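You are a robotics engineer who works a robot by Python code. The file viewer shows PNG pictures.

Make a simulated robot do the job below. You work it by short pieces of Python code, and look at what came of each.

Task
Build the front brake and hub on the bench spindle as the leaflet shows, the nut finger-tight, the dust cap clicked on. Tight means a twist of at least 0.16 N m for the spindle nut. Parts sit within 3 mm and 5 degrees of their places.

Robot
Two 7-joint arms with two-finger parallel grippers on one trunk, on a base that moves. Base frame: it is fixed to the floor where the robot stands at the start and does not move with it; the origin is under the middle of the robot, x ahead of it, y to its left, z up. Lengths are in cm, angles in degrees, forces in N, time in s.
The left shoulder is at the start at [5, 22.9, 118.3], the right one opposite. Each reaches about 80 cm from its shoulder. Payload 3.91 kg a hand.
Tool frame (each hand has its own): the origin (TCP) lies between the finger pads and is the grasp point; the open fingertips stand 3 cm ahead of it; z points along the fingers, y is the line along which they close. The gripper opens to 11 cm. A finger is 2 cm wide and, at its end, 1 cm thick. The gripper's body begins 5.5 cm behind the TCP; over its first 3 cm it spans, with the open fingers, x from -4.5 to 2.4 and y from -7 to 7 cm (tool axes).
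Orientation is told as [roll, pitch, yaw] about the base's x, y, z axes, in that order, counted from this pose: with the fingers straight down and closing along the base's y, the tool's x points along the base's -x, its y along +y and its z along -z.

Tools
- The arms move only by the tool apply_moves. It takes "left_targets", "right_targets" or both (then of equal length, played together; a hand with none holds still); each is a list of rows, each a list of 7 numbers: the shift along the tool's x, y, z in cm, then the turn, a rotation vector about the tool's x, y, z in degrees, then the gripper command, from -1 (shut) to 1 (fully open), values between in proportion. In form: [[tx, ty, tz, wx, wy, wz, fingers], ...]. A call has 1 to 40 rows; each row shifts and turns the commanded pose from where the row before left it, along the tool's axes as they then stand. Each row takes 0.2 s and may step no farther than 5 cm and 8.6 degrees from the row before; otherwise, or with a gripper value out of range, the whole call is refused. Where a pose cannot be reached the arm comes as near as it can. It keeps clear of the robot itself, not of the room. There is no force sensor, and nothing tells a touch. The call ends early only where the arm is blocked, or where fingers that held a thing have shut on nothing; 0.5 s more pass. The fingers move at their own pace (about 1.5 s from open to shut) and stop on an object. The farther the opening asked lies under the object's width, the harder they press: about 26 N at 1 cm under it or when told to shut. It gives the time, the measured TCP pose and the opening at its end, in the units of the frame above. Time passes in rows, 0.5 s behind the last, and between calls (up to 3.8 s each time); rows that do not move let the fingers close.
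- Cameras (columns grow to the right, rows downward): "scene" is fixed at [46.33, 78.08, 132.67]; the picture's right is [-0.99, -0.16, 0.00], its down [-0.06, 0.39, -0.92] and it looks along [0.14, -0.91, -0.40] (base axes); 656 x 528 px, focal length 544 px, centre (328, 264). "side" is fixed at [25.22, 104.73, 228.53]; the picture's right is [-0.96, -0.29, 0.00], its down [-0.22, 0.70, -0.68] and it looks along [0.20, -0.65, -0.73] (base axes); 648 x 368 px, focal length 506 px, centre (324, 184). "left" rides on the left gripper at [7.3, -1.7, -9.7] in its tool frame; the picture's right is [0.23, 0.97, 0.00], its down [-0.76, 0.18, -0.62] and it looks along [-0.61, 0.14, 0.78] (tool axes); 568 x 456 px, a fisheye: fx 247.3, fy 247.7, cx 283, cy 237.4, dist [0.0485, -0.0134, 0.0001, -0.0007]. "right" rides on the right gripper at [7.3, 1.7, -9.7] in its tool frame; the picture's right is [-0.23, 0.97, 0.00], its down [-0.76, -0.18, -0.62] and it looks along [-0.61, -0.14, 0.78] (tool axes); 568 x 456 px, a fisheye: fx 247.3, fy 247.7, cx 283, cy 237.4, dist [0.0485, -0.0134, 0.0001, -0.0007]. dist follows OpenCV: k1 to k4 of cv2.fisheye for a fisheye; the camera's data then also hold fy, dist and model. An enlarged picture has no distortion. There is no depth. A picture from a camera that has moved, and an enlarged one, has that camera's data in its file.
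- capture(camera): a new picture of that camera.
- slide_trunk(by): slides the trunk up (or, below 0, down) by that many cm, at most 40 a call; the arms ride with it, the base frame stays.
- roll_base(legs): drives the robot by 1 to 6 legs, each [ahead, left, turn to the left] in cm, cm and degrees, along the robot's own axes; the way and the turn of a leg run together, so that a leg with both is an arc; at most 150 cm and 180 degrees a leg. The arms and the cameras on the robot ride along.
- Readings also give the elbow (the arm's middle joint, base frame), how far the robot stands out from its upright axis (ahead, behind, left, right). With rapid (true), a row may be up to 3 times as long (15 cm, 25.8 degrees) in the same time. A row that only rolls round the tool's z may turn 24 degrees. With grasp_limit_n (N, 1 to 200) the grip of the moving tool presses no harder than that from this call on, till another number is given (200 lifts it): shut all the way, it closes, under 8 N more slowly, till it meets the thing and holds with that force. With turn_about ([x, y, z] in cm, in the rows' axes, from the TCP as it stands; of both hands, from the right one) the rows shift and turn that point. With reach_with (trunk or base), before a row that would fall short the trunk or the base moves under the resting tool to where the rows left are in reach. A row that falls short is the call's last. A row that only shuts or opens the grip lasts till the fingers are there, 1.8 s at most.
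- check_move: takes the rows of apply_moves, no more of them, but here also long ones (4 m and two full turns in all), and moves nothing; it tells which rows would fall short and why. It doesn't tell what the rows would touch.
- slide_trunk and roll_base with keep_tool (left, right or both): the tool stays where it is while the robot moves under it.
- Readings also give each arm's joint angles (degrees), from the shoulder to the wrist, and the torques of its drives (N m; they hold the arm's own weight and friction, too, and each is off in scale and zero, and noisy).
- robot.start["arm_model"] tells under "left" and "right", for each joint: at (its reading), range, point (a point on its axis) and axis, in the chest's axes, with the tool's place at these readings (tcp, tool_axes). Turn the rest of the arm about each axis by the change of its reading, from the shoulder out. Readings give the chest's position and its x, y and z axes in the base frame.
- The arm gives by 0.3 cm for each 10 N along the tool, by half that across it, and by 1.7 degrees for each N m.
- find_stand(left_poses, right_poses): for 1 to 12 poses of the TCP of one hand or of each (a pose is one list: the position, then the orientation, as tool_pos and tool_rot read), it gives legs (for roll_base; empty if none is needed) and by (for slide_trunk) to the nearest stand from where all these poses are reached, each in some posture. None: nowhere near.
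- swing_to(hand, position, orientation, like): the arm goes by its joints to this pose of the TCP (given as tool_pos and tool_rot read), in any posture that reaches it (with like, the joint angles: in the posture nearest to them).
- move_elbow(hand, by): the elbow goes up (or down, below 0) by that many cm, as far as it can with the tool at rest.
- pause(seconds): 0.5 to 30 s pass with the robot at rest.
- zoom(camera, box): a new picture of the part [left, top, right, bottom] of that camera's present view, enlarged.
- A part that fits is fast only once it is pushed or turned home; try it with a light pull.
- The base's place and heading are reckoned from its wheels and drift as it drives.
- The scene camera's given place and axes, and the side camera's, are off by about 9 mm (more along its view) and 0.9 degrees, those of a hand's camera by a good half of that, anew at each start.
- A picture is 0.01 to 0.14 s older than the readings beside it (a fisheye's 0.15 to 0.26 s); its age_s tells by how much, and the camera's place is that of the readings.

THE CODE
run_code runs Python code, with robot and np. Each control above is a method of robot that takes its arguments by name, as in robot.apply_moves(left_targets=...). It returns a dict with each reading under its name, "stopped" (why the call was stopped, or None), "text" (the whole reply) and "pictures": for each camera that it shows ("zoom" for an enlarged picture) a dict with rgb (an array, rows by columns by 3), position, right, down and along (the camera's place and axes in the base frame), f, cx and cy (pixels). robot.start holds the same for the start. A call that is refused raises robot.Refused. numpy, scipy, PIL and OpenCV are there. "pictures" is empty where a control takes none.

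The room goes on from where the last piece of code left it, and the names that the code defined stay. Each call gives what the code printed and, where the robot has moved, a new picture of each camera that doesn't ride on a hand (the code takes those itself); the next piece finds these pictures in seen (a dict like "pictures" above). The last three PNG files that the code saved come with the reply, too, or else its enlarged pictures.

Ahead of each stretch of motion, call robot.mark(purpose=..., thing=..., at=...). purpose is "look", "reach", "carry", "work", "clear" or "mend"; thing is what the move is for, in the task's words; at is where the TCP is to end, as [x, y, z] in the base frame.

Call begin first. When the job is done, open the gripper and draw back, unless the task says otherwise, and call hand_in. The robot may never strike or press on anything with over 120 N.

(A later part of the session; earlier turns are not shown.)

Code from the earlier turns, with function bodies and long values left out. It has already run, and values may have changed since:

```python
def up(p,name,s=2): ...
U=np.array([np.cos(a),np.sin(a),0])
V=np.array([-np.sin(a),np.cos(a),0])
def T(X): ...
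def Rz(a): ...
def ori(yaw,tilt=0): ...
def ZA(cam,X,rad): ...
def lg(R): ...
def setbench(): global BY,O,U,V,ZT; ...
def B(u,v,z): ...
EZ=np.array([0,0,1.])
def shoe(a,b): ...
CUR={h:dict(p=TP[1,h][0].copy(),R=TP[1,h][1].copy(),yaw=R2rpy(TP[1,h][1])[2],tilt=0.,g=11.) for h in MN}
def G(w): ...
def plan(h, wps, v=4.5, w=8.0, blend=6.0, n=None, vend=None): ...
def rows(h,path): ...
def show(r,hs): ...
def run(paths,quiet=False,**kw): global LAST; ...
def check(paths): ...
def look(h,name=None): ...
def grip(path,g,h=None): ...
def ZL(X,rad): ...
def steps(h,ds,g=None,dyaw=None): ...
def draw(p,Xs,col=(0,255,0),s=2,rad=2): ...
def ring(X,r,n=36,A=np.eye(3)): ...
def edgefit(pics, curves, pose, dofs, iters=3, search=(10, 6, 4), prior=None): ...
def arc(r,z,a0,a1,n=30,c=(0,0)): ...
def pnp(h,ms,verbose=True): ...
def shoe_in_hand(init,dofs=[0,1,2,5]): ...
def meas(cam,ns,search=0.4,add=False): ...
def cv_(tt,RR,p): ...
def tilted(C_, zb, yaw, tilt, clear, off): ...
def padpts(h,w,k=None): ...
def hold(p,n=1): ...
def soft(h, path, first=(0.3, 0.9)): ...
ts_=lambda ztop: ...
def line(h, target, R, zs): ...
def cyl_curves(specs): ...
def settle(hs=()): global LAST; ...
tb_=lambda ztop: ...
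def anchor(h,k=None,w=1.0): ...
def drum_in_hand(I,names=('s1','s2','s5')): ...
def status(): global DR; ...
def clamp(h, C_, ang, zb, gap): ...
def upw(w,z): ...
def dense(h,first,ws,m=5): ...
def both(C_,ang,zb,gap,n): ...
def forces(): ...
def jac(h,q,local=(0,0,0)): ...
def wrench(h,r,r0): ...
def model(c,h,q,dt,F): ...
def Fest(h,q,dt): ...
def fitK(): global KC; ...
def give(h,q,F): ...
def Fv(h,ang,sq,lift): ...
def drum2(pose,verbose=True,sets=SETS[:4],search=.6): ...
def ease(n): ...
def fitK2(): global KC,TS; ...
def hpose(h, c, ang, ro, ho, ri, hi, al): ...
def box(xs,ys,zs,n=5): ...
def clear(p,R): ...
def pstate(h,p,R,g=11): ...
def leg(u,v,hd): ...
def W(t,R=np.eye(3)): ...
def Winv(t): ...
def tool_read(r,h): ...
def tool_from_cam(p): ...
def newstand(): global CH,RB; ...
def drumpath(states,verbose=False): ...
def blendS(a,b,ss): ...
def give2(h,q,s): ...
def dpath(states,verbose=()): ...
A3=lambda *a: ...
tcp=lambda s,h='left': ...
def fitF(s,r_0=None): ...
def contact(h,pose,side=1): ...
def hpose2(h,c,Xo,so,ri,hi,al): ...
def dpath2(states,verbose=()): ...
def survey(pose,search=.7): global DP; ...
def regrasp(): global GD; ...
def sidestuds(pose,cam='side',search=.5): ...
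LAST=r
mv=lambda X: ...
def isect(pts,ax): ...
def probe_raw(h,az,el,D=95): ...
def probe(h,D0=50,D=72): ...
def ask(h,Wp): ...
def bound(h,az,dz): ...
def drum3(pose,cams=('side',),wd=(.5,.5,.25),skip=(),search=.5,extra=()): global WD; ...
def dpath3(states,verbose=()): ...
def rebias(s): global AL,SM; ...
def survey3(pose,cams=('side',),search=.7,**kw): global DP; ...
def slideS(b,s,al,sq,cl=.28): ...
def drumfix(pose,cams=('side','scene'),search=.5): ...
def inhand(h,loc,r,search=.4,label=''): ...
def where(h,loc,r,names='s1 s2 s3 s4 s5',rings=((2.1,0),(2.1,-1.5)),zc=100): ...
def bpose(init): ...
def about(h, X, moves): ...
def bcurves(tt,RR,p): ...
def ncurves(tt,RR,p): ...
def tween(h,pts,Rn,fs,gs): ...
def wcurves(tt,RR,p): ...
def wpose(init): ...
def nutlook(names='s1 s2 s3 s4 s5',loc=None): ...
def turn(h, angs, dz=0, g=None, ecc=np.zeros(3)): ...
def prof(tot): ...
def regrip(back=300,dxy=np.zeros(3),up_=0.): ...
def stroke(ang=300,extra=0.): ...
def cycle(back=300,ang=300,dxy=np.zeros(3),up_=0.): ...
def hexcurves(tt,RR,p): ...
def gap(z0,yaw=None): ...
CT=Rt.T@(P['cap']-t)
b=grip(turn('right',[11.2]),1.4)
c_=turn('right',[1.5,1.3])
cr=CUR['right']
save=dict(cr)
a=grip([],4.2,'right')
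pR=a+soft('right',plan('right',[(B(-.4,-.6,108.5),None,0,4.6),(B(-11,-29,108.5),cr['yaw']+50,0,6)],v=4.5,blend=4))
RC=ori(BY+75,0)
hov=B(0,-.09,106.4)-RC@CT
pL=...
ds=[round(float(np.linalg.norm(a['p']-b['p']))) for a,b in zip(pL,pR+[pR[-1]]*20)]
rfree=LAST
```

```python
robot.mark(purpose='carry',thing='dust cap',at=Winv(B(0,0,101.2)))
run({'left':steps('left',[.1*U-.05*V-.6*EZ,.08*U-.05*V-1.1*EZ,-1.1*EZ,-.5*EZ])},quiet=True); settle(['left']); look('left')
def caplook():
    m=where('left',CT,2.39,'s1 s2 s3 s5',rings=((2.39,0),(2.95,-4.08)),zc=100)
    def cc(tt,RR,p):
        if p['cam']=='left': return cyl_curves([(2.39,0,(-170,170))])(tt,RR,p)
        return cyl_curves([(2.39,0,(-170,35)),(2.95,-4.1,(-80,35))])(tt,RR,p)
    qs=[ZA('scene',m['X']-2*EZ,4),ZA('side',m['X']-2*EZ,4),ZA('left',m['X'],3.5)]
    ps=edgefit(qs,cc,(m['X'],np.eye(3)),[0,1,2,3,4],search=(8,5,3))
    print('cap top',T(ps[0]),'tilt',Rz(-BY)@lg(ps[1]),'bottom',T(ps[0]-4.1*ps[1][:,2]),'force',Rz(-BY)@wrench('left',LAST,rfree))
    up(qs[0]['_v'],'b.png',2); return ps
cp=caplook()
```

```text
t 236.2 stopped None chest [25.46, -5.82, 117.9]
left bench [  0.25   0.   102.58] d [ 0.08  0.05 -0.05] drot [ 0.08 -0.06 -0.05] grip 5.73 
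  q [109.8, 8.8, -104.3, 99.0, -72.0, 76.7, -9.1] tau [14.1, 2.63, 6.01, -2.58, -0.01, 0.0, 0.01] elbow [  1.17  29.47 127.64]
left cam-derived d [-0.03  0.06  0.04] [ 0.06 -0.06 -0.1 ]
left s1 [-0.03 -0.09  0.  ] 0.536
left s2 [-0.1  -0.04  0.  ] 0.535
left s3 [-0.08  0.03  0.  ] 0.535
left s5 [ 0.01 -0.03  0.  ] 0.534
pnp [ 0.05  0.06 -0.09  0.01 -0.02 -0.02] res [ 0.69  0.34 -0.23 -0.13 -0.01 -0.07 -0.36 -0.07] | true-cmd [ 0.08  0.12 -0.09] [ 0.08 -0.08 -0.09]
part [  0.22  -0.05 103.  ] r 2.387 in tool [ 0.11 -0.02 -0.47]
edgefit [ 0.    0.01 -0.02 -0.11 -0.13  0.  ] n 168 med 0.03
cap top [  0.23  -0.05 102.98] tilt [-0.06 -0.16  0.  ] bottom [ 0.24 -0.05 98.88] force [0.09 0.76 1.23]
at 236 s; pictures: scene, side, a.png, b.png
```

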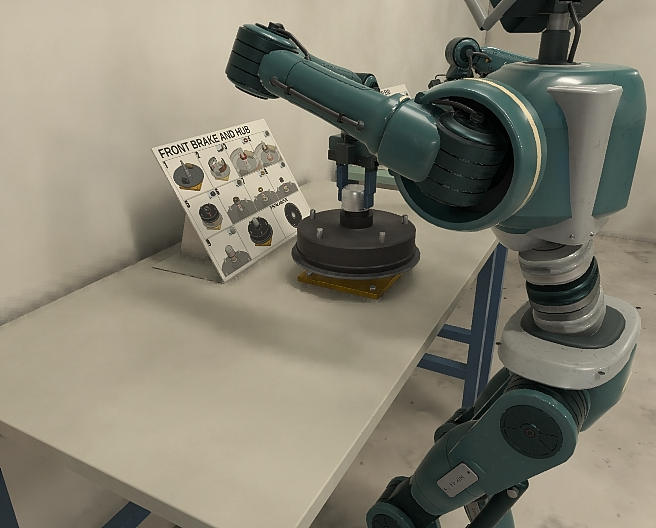

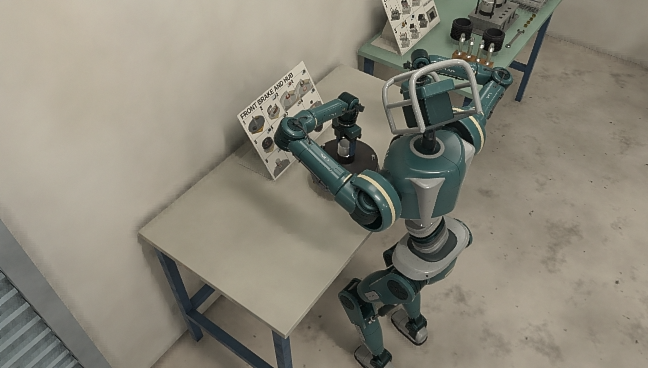

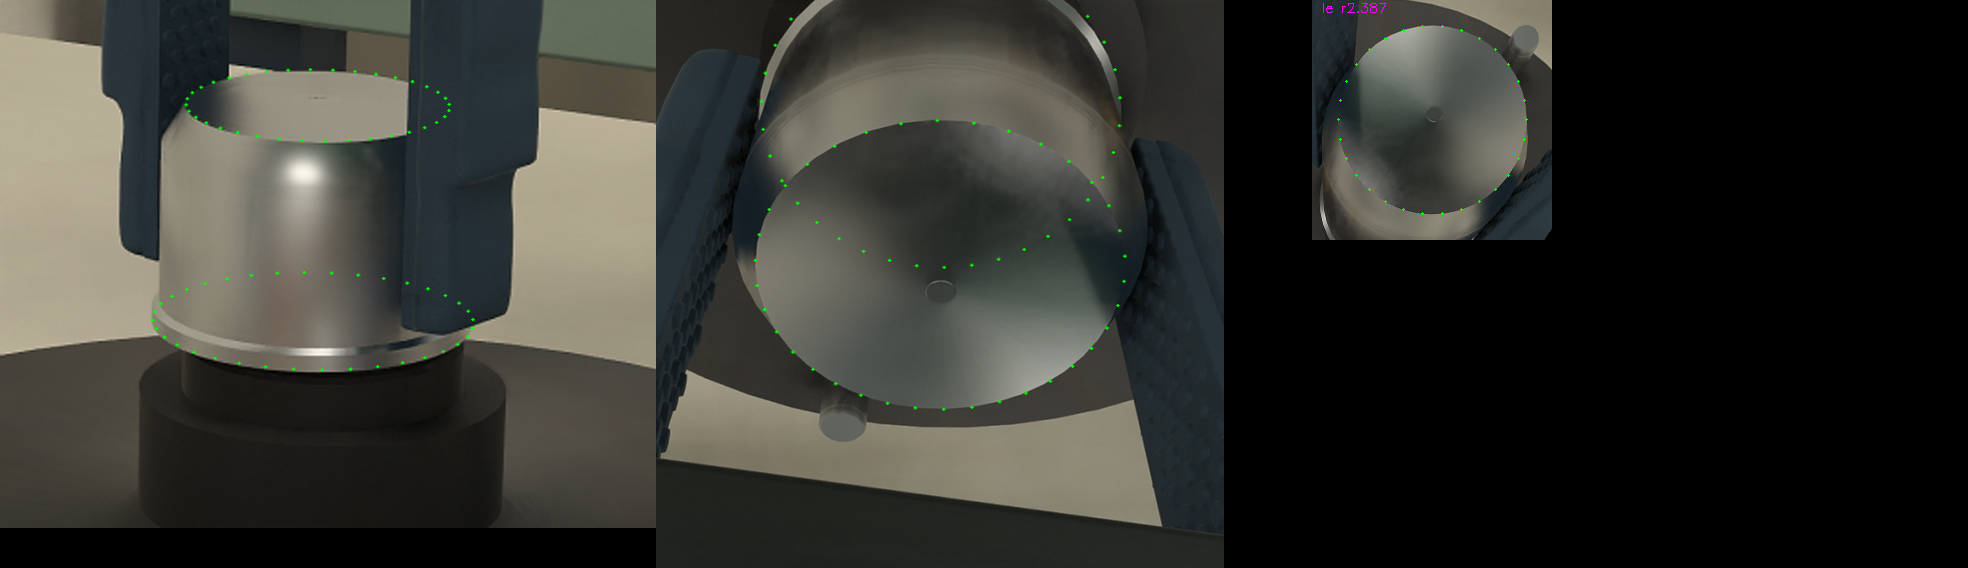

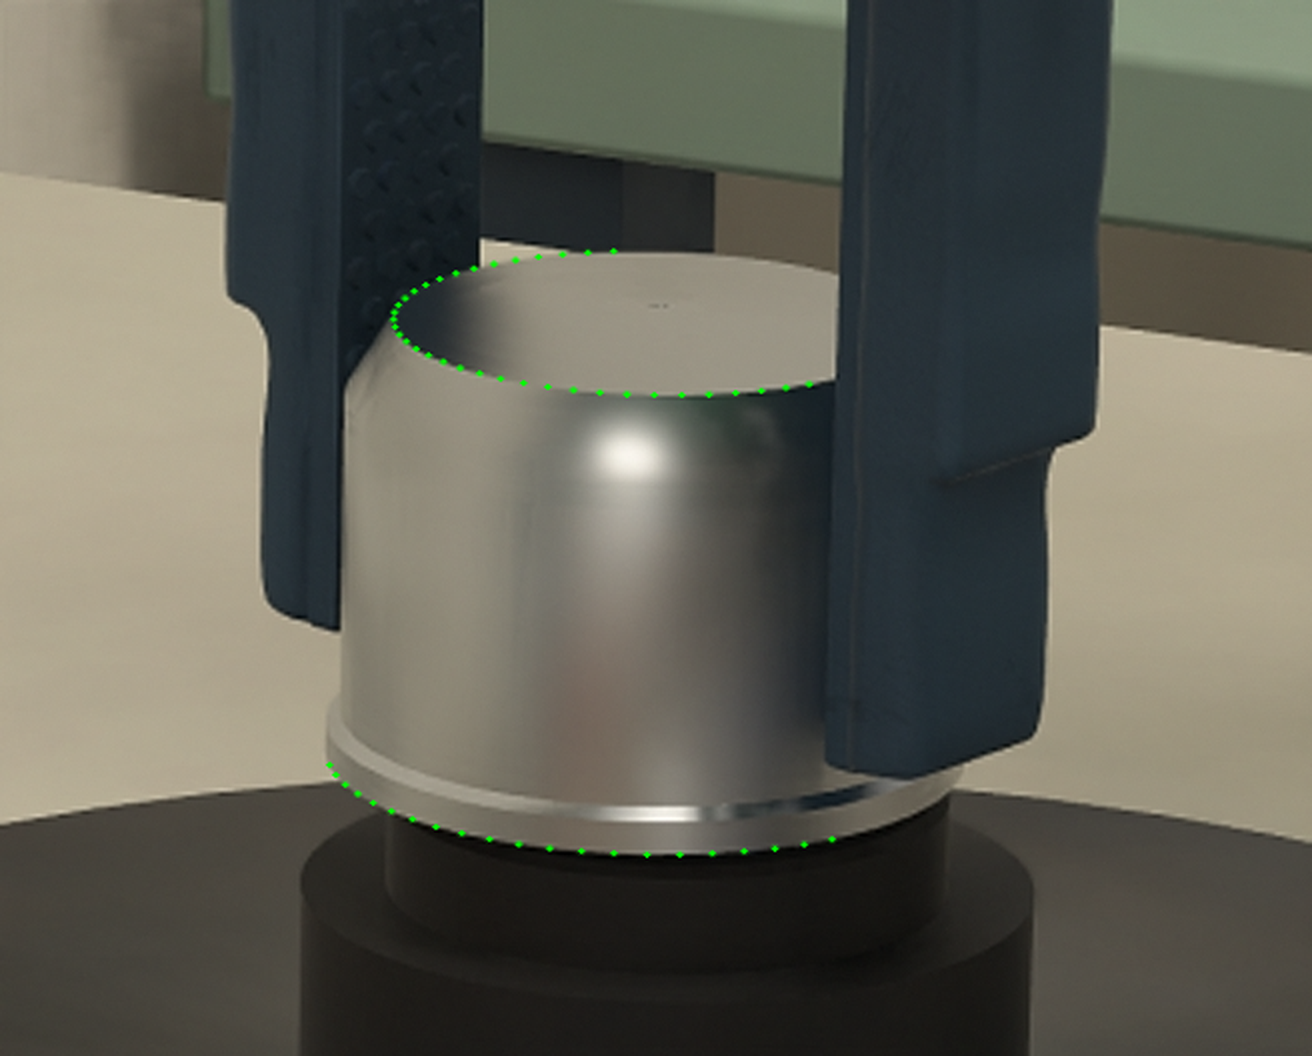

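```python
run({'left':steps('left',[-.1*U-.01*V-.04*EZ,-.06*U-.01*V-.1*EZ,-.16*EZ])},quiet=True); settle(['left']); look('left')
cp=caplook()
```

```text
t 237.7 stopped None chest [25.46, -5.82, 117.9]
left bench [ -0.03   0.05 102.24] d [-0.02  0.15 -0.09] drot [ 0.08 -0.06 -0.05] grip 5.73 
  q [109.5, 8.5, -104.5, 99.2, -72.3, 76.3, -8.7] tau [13.8, 2.51, 6.0, -2.33, -0.05, -0.01, 0.03] elbow [  1.25  29.47 127.7 ]
left cam-derived d [-0.01  0.11 -0.06] [ 0.07 -0.09  0.05]
left s1 [-0.02  0.06  0.  ] 0.548
left s2 [-0.07  0.09  0.  ] 0.533
left s3 [-0.07  0.12  0.  ] 0.534
left s5 [-0.02  0.12  0.  ] 0.535
pnp [ 0.05 -0.08 -0.04  0.01 -0.01 -0.06] res [ 0.93  0.93  0.2  -0.18 -0.07 -0.03 -1.08 -0.67] | true-cmd [ 0.03  0.04 -0.12] [ 0.08 -0.08 -0.06]
part [  0.05  -0.15 102.68] r 2.387 in tool [ 0.11 -0.02 -0.47]
edgefit [ 0.01  0.01 -0.02 -0.06 -0.11  0.  ] n 168 med 0.02
cap top [  0.05  -0.14 102.66] tilt [-0.02 -0.12  0.  ] bottom [ 0.06 -0.15 98.56] force [-0.08  0.54  0.72]
at 238 s; pictures: scene, side, a.png, b.png
```

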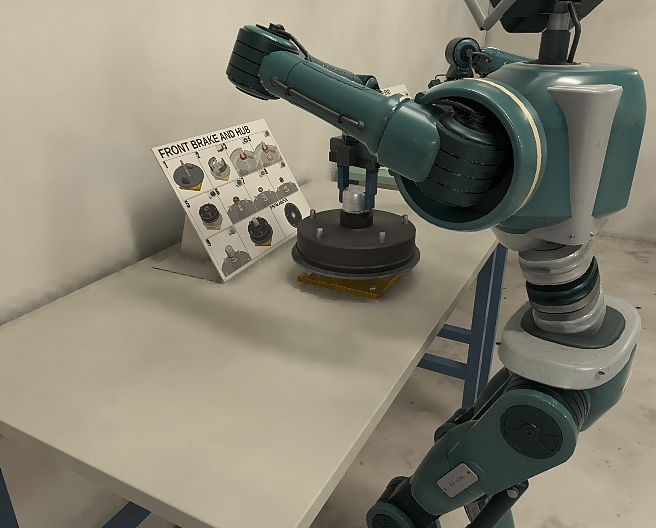

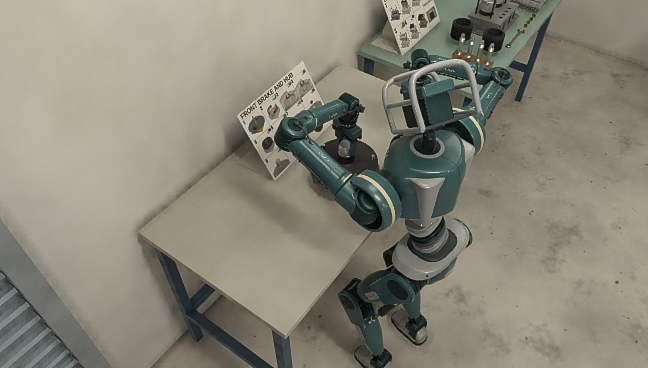

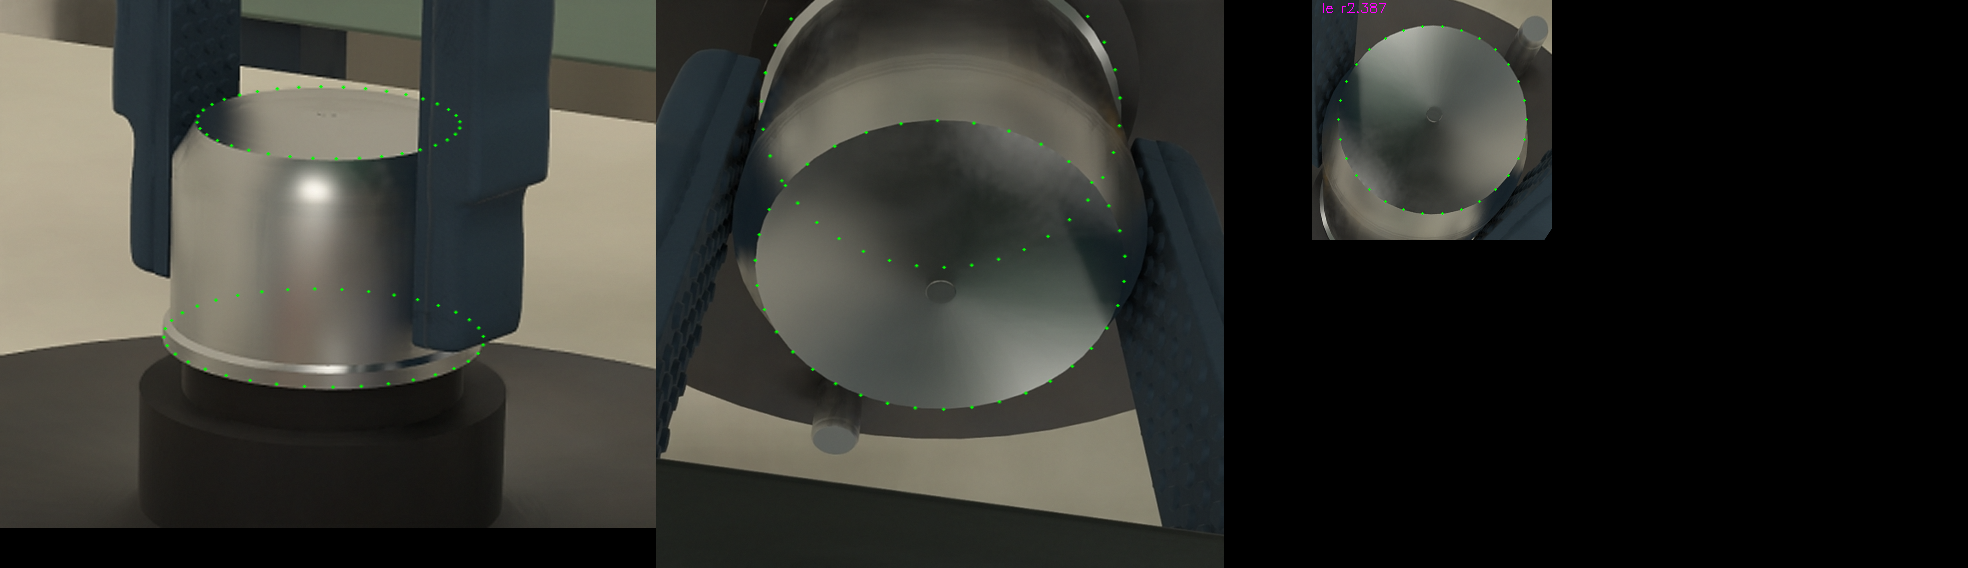

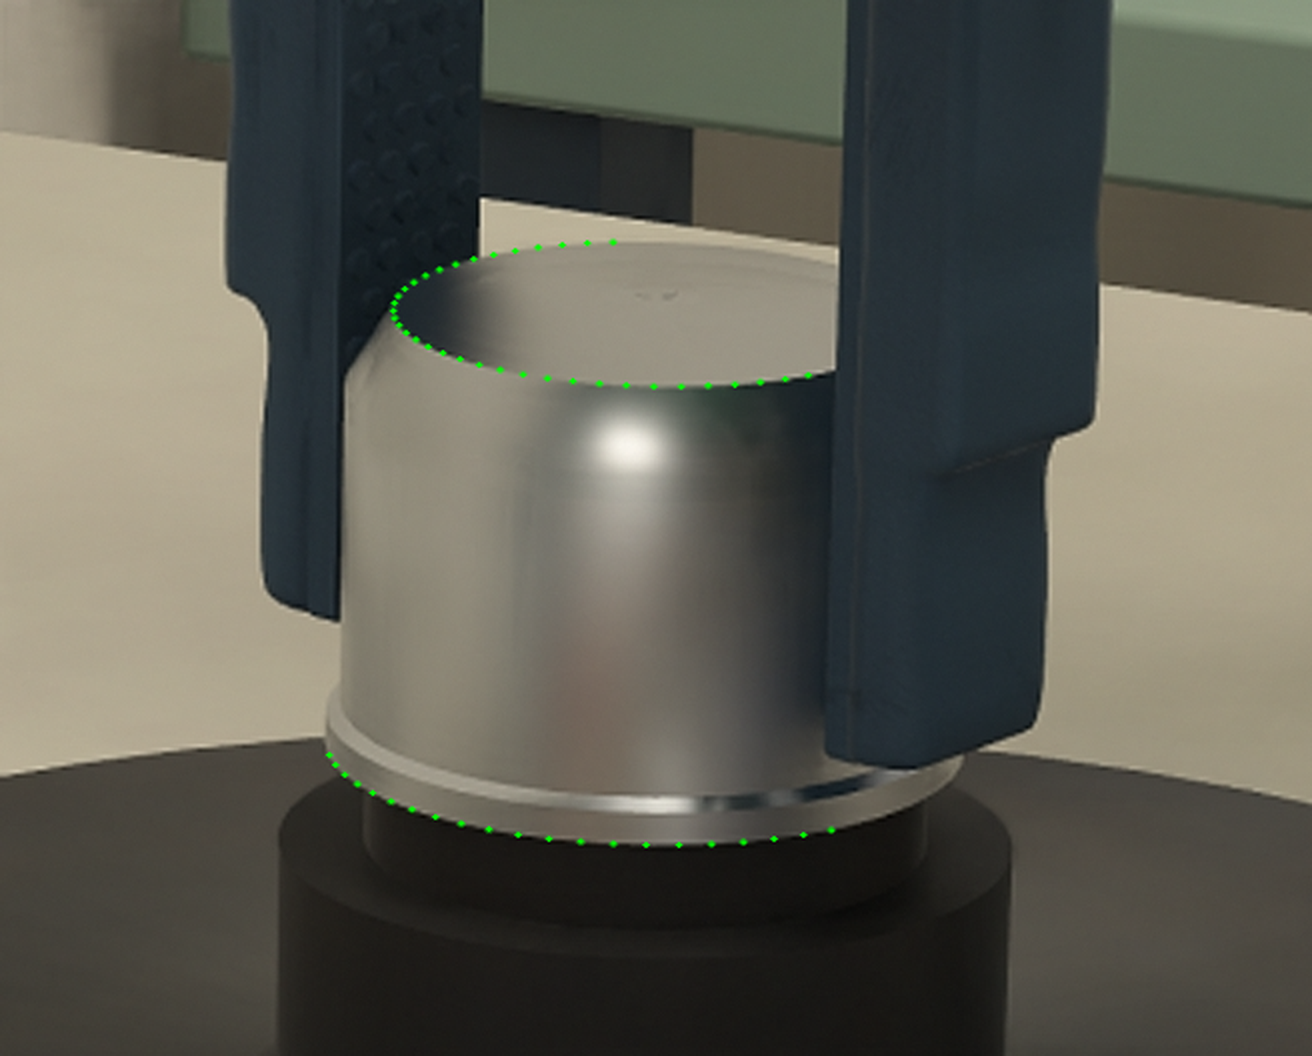

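```python
robot.mark(purpose='work',thing='dust cap (press home)',at=Winv(B(0,0,101.2))); rfree=LAST
run({'left':steps('left',[-.02*U+.05*V-.15*EZ,-.3*EZ,-.35*EZ,-.35*EZ,-.3*EZ])},quiet=True); settle(['left']); look('left')
cp=caplook()
```

```text
t 239.6 stopped None chest [25.41, -5.77, 117.91]
left bench [ -0.06   0.09 101.22] d [-0.03  0.15  0.34] drot [ 0.08 -0.06 -0.05] grip 5.73 
  q [108.6, 8.4, -105.1, 99.3, -73.2, 75.5, -8.4] tau [10.05, 0.64, 2.94, -1.41, -0.26, -0.44, 0.01] elbow [  1.3   29.12 127.41]
left cam-derived d [-0.    0.14  0.46] [ 0.12 -0.02 -0.02]
left s1 [-0.03  0.08  0.  ] 0.547
left s2 [0.01 0.07 0.  ] 0.529
left s3 [-0.01  0.04  0.  ] 0.53
left s5 [-0.06  0.1   0.  ] 0.531
pnp [ 0.02 -0.09  0.04  0.01  0.01 -0.03] res [ 0.23  1.41  0.45 -0.32  0.21  0.09 -1.03 -0.89] | true-cmd [0.   0.05 0.44] [ 0.11 -0.03 -0.06]
part [ -0.01  -0.11 101.79] r 2.388 in tool [ 0.11 -0.02 -0.47]
edgefit [ 0.01  0.01 -0.02 -0.06  0.04  0.  ] n 167 med 0.04
cap top [ -0.    -0.1  101.77] tilt [-0.07  0.02  0.  ] bottom [-0.01 -0.1  97.67] force [  0.24  -2.75 -12.31]
at 240 s; pictures: scene, side, a.png, b.png
```

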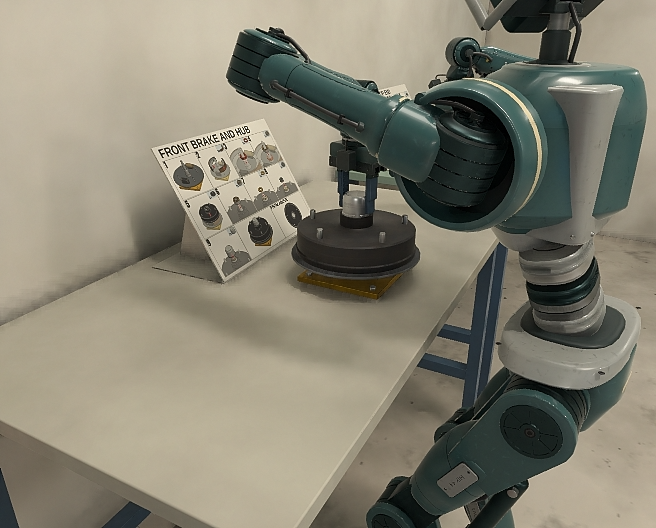

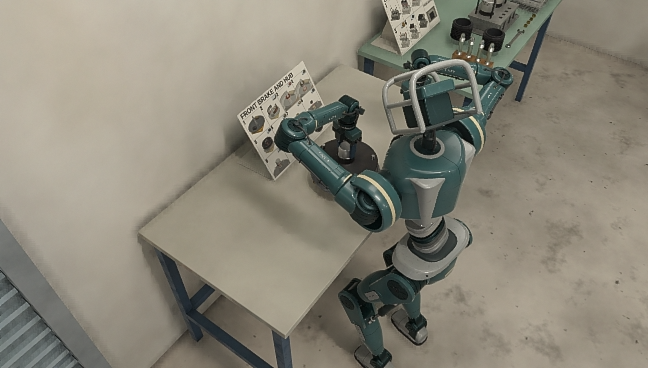

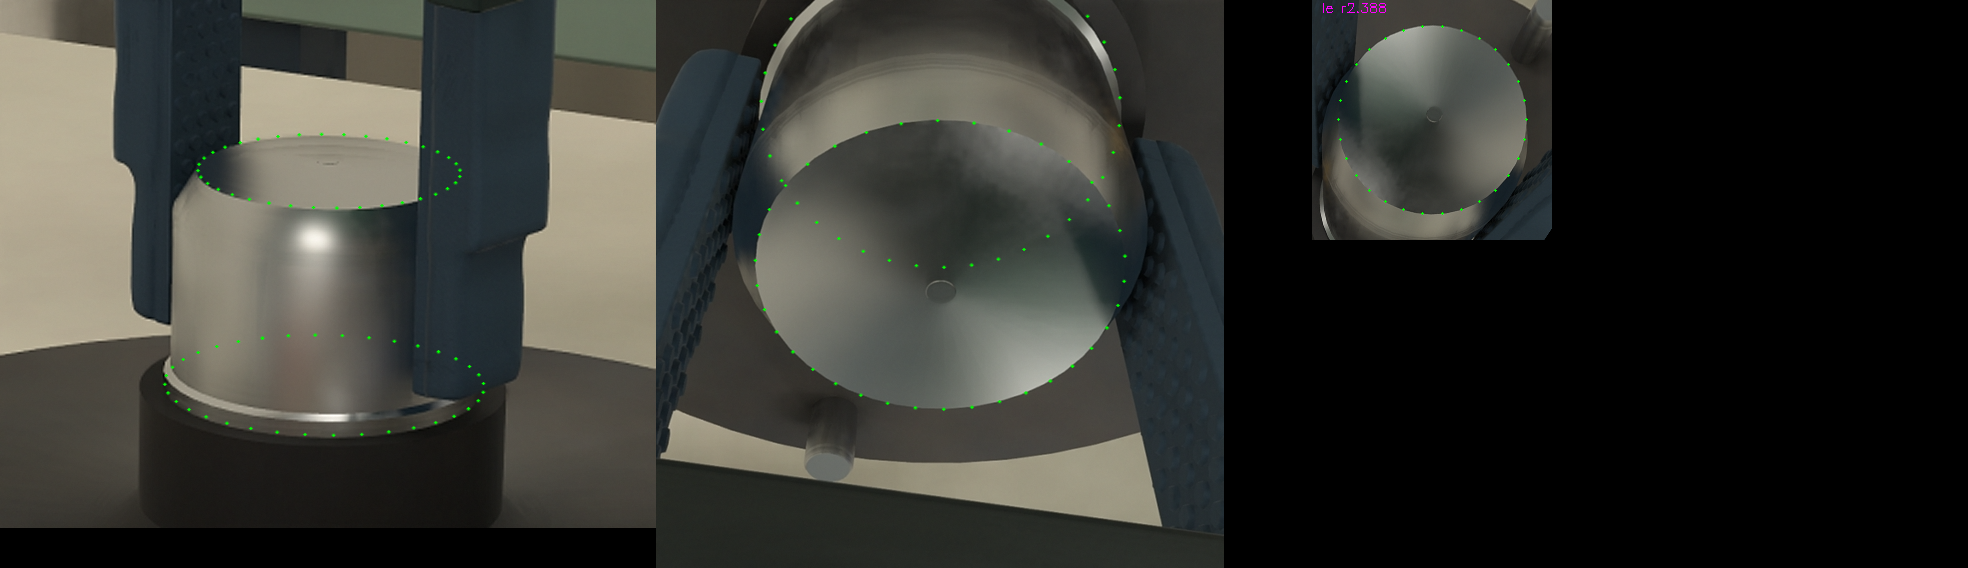

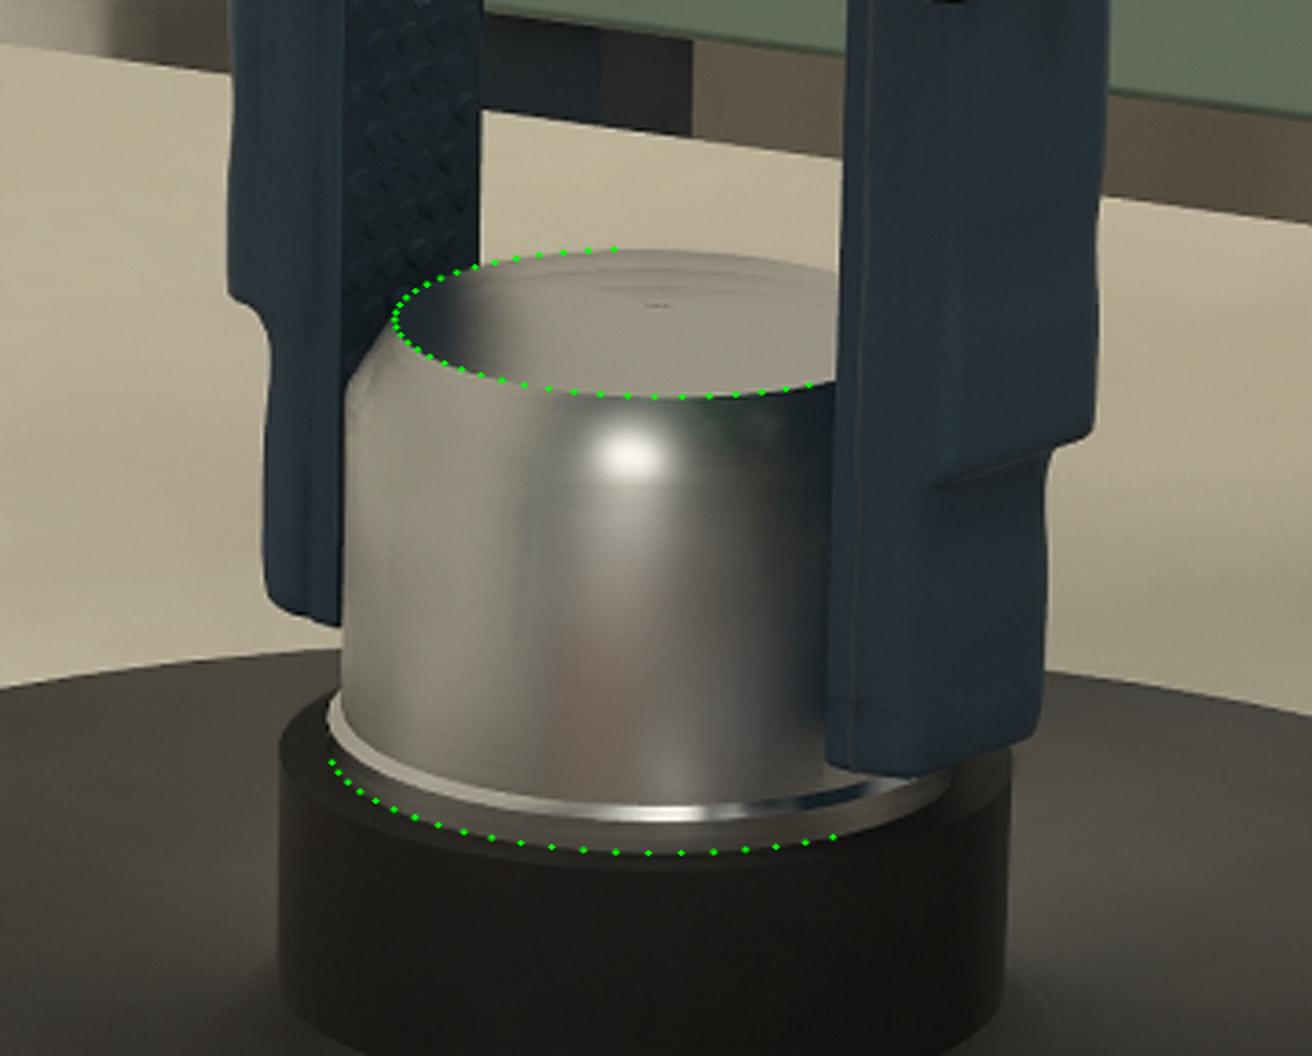

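```python
run({'left':steps('left',[-.25*EZ,-.2*EZ])},quiet=True); look('left'); cp=caplook()
robot.mark(purpose='work',thing='dust cap (light pull to check)',at=Winv(B(0,0,101.3)))
run({'left':steps('left',[.45*EZ,.45*EZ,.2*EZ,.13*EZ])},quiet=True); settle(['left']); look('left'); cp2=caplook()
```

```text
left cam-derived d [-0.02  0.14  0.89] [ 0.05 -0.13 -0.01]
left s1 [-0.03  0.07  0.  ] 0.544
left s2 [0.01 0.06 0.  ] 0.528
left s3 [-0.01  0.    0.  ] 0.529
left s5 [-0.05  0.09  0.  ] 0.533
pnp [ 0.02 -0.08  0.05  0.02  0.03 -0.04] res [ 0.09  1.14  0.31 -0.36  0.17  0.57 -0.67 -1.27] | true-cmd [-0.01  0.06  0.89] [ 0.06 -0.11 -0.07]
part [ -0.02  -0.1  101.79] r 2.388 in tool [ 0.11 -0.02 -0.47]
edgefit [ 0.01  0.01 -0.02 -0.05  0.03  0.  ] n 167 med 0.04
cap top [ -0.02  -0.1  101.77] tilt [-0.06  0.01  0.  ] bottom [-0.02 -0.1  97.67] force [ -0.48  -5.44 -23.97]
t 241.6 stopped None chest [25.53, -5.84, 117.86]
left bench [ -0.07   0.08 101.22] d [-0.04  0.14 -0.44] drot [ 0.03 -0.14 -0.05] grip 5.73 
  q [108.7, 8.4, -105.0, 99.6, -73.4, 75.5, -8.0] tau [15.02, 0.71, 8.16, -2.22, 0.25, -0.41, 0.02] elbow [  1.44  29.15 127.37]
left cam-derived d [ 0.03  0.07 -0.2 ] [ 0.01 -0.18 -0.09]
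left s1 [0.   0.03 0.  ] 0.546
left s2 [-0.01  0.06  0.  ] 0.531
left s3 [-0.    0.08  0.  ] 0.533
left s5 [0.03 0.07 0.  ] 0.537
pnp [-0.   -0.05 -0.03  0.01  0.01 -0.01] res [ 0.09  1.32  0.35 -0.44  0.14  0.05 -0.6  -0.75] | true-cmd [-0.01  0.05 -0.35] [ 0.03 -0.15 -0.08]
part [ -0.01  -0.11 101.78] r 2.392 in tool [ 0.11 -0.02 -0.47]
edgefit [ 0.   -0.   -0.01 -0.    0.02  0.  ] n 168 med 0.05
cap top [ -0.01  -0.11 101.77] tilt [-0.01  0.02  0.  ] bottom [-0.01 -0.11 97.67] force [-2.39 -2.52  3.99]
at 242 s; pictures: scene, side, a.png, b.png
```

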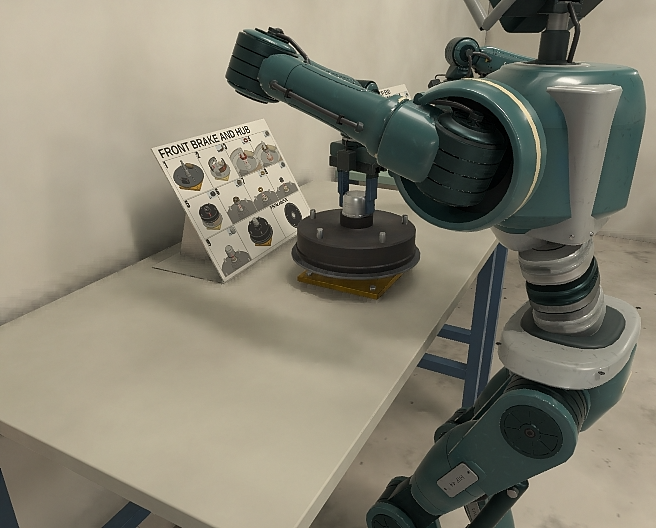

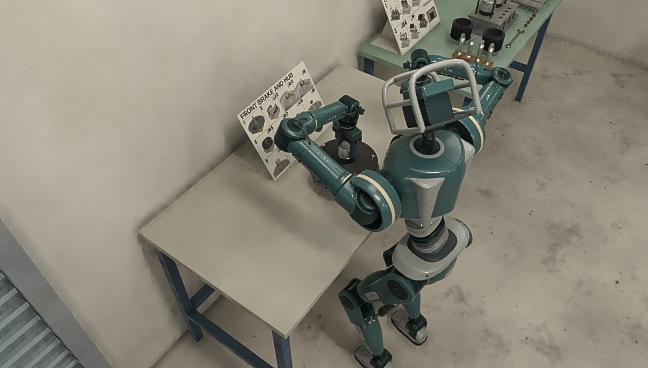

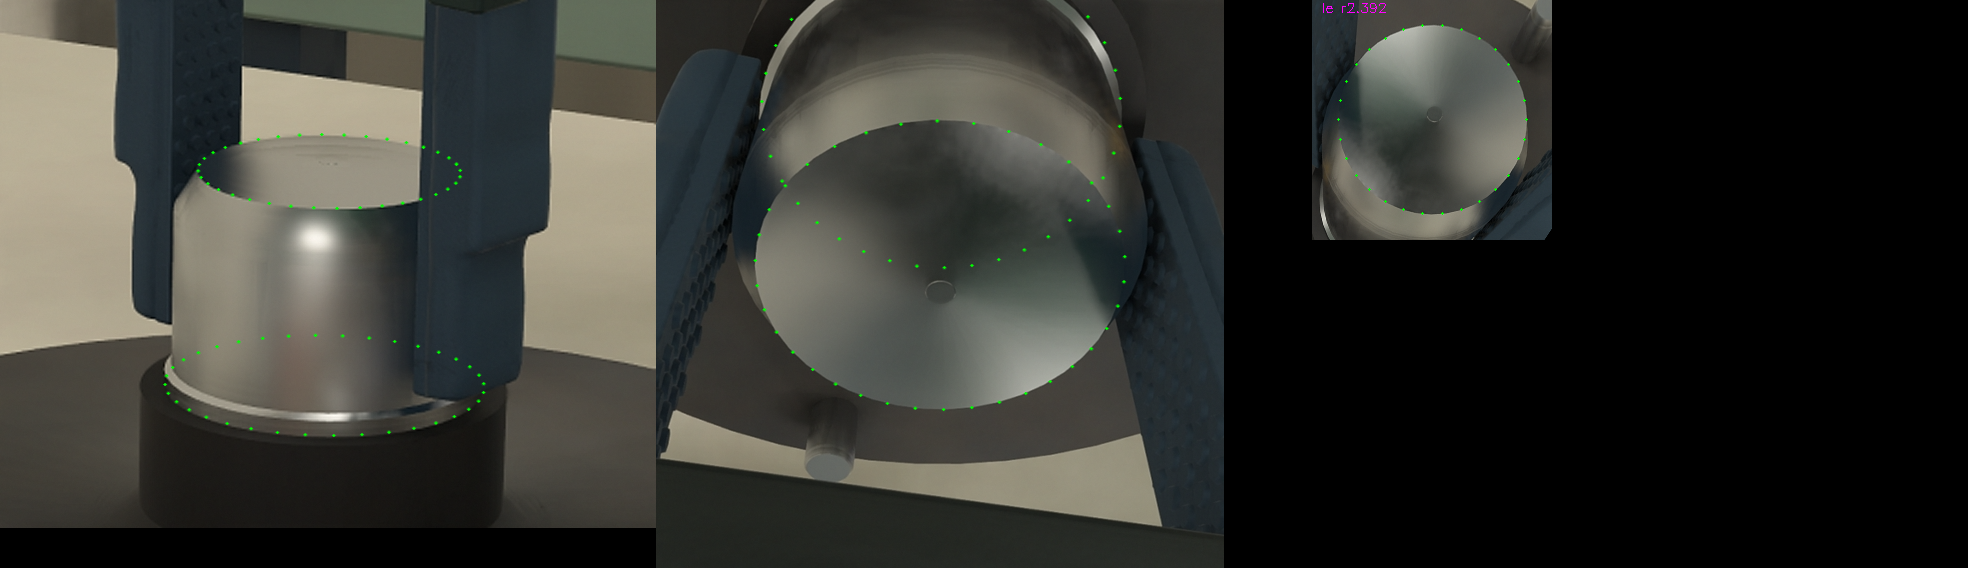

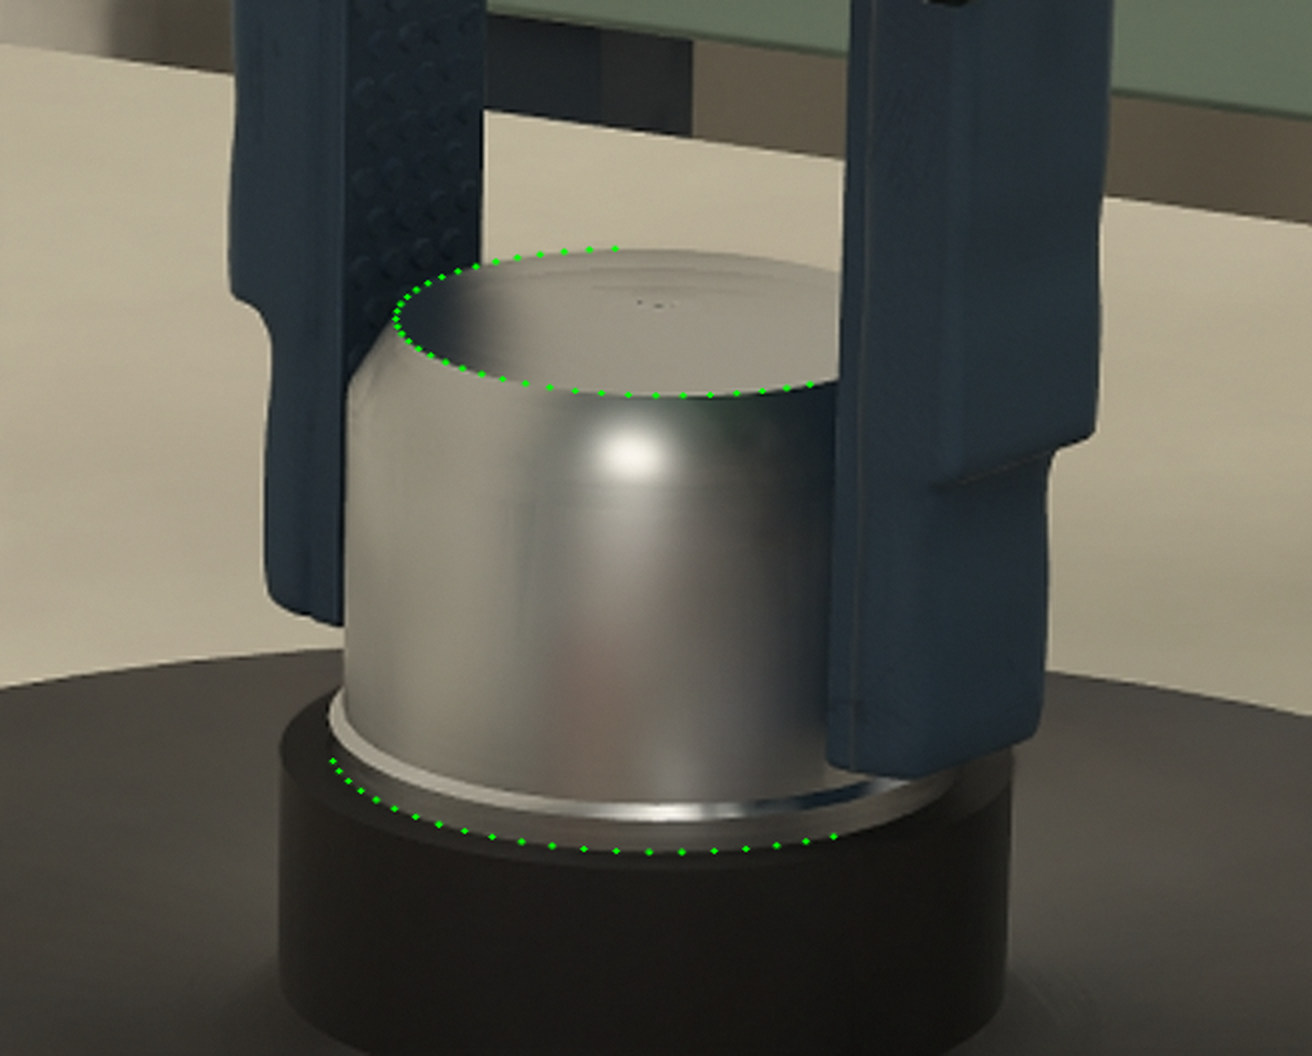

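```python
run({'left':steps('left',[.15*EZ+.03*U+.05*V])},quiet=True); settle(['left']); look('left'); cp3=caplook()
```

```text
t 242.5 stopped None chest [25.51, -5.85, 117.86]
left bench [ -0.06   0.07 101.22] d [-0.08  0.09 -0.59] drot [ 0.    0.   -0.05] grip 5.73 
  q [108.6, 8.5, -105.0, 99.6, -73.4, 75.5, -8.2] tau [16.43, 3.24, 8.77, -3.66, -0.07, -0.1, 0.02] elbow [  1.44  29.15 127.37]
left cam-derived d [ 0.01  0.03 -0.35] [ 0.02 -0.08 -0.12]
left s1 [-0.    0.02  0.  ] 0.55
left s2 [-0.01  0.06  0.  ] 0.533
left s3 [0.   0.08 0.  ] 0.533
left s5 [0.02 0.06 0.  ] 0.535
pnp [-0.   -0.05 -0.03  0.01 -0.01  0.02] res [ 0.3   1.62  0.23 -0.55  0.37 -0.27 -0.93 -0.42] | true-cmd [-0.04  0.01 -0.5 ] [ 0.02 -0.05 -0.06]
part [ -0.    -0.1  101.78] r 2.391 in tool [ 0.11 -0.02 -0.47]
edgefit [ 0.   -0.01 -0.01 -0.03  0.12  0.  ] n 168 med 0.03
cap top [  0.    -0.11 101.77] tilt [-0.07  0.1   0.  ] bottom [-0.   -0.11 97.67] force [ 0.34 -0.46  8.5 ]
at 243 s; pictures: scene, side, a.png, b.png
```

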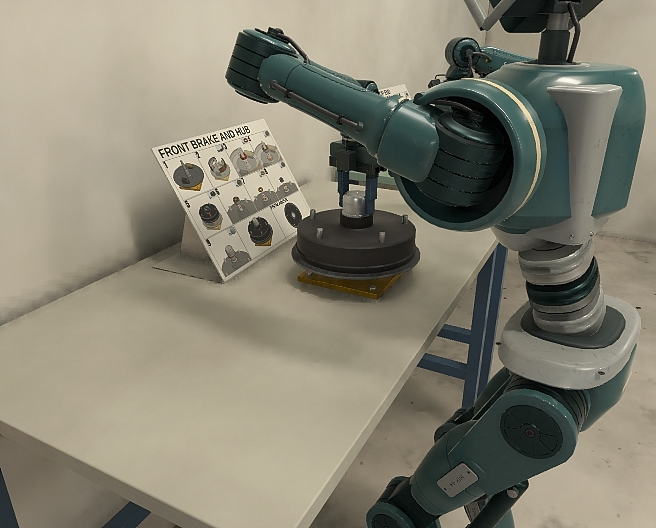

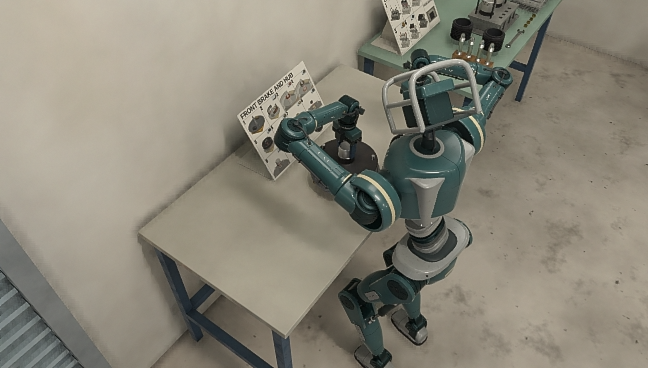

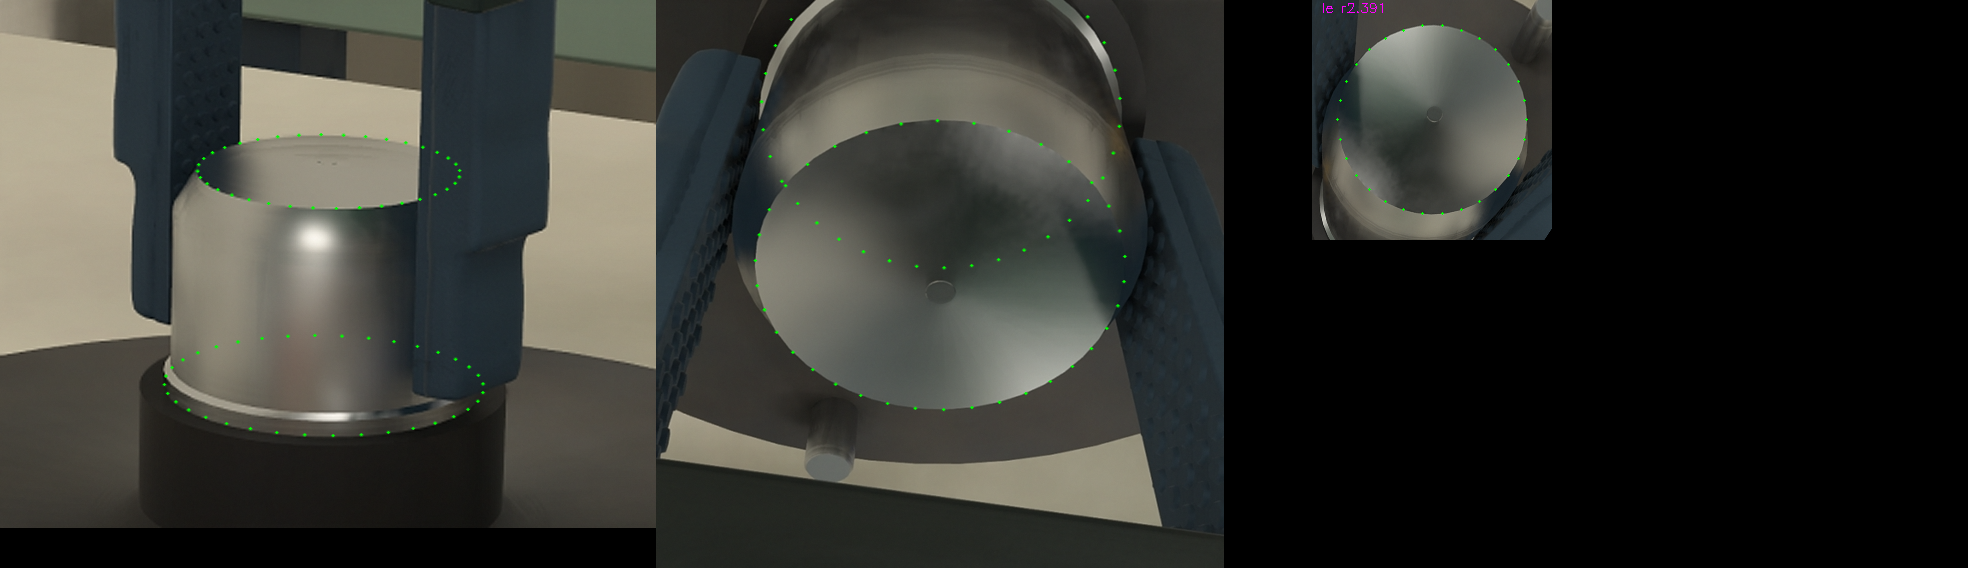

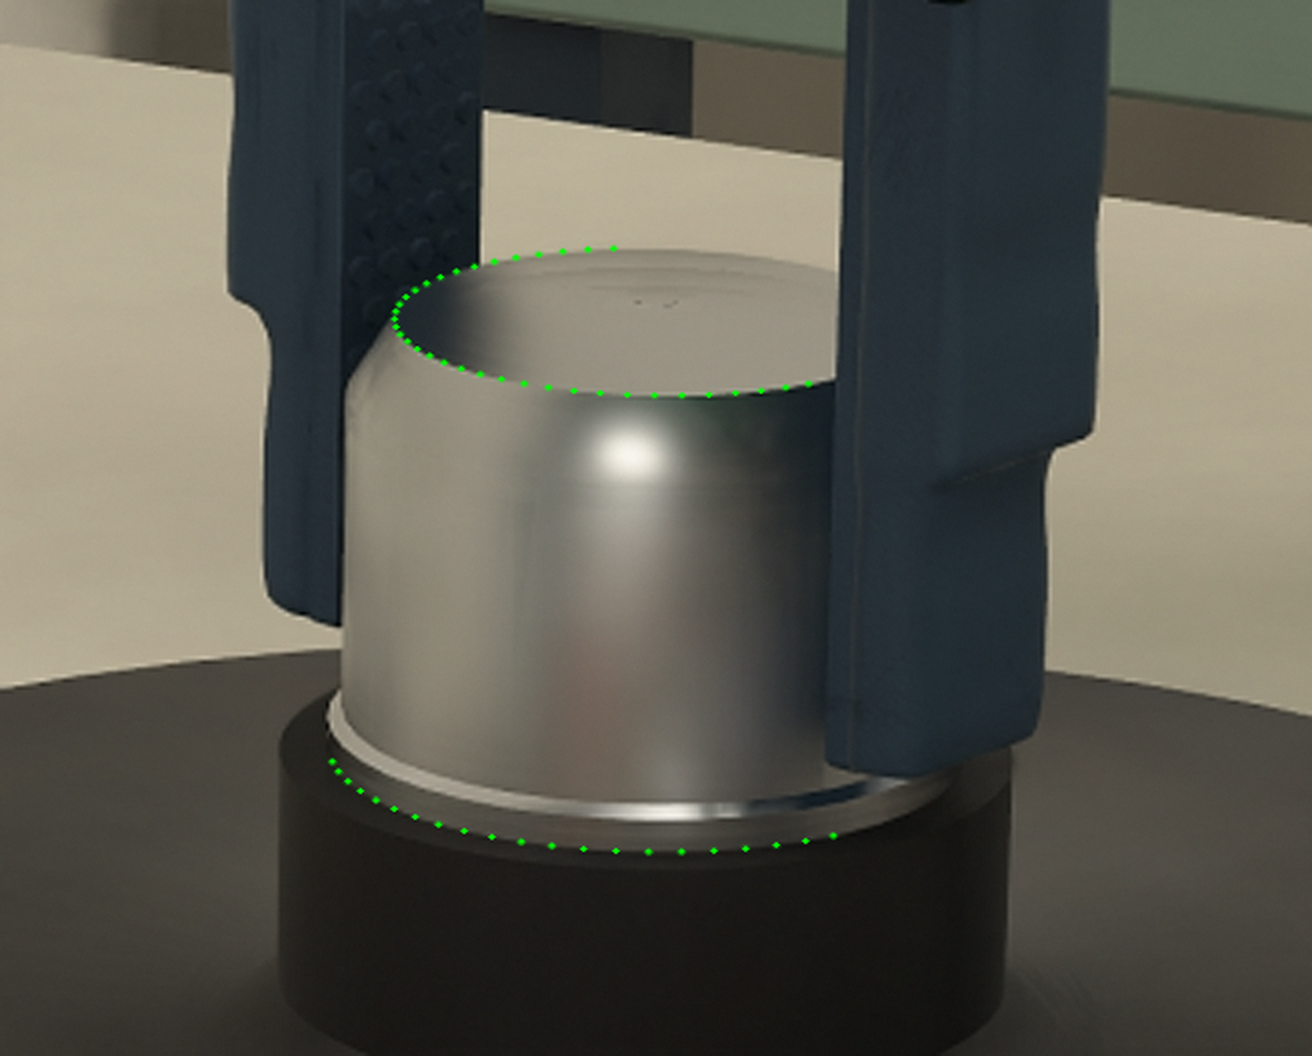

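```python
c0=dict(CUR['left'])
p1=grip(steps('left',[-.35*EZ]),8)
CUR['left']=dict(p1[-1])
p2=soft('left',plan('left',[(B(0,.3,109),BY+75,0,8),(B(-8,30,109),BY+80,0,8)],blend=2.5))
CUR['left']=c0
path=p1+p2
for q in path: print(np.round(T(q['p']),2),round(q['yaw']-BY,1),q['g'])
check({'left':path})
```

```text
[  0.05   0.01 101.46] 75.0 4.3
[  0.05   0.01 101.46] 75.0 8
[  0.04   0.02 101.85] 75.0 8
[  0.04   0.06 102.77] 75.0 8.0
[  0.02   0.17 105.74] 75.0 8.0
[ -0.46   2.   108.94] 75.3 8.0
[ -1.53   5.97 109.  ] 76.0 8.0
[ -2.6    9.95 109.  ] 76.6 8.0
[ -3.67  13.93 109.  ] 77.3 8.0
[ -4.74  17.91 109.  ] 78.0 8.0
[ -5.81  21.89 109.  ] 78.6 8.0
[ -6.89  25.86 109.  ] 79.3 8.0
[ -7.66  28.73 109.  ] 79.8 8.0
[ -8.  30. 109.] 80.0 8.0
14 every row is in reach
at 243 s; pictures: scene, side
```

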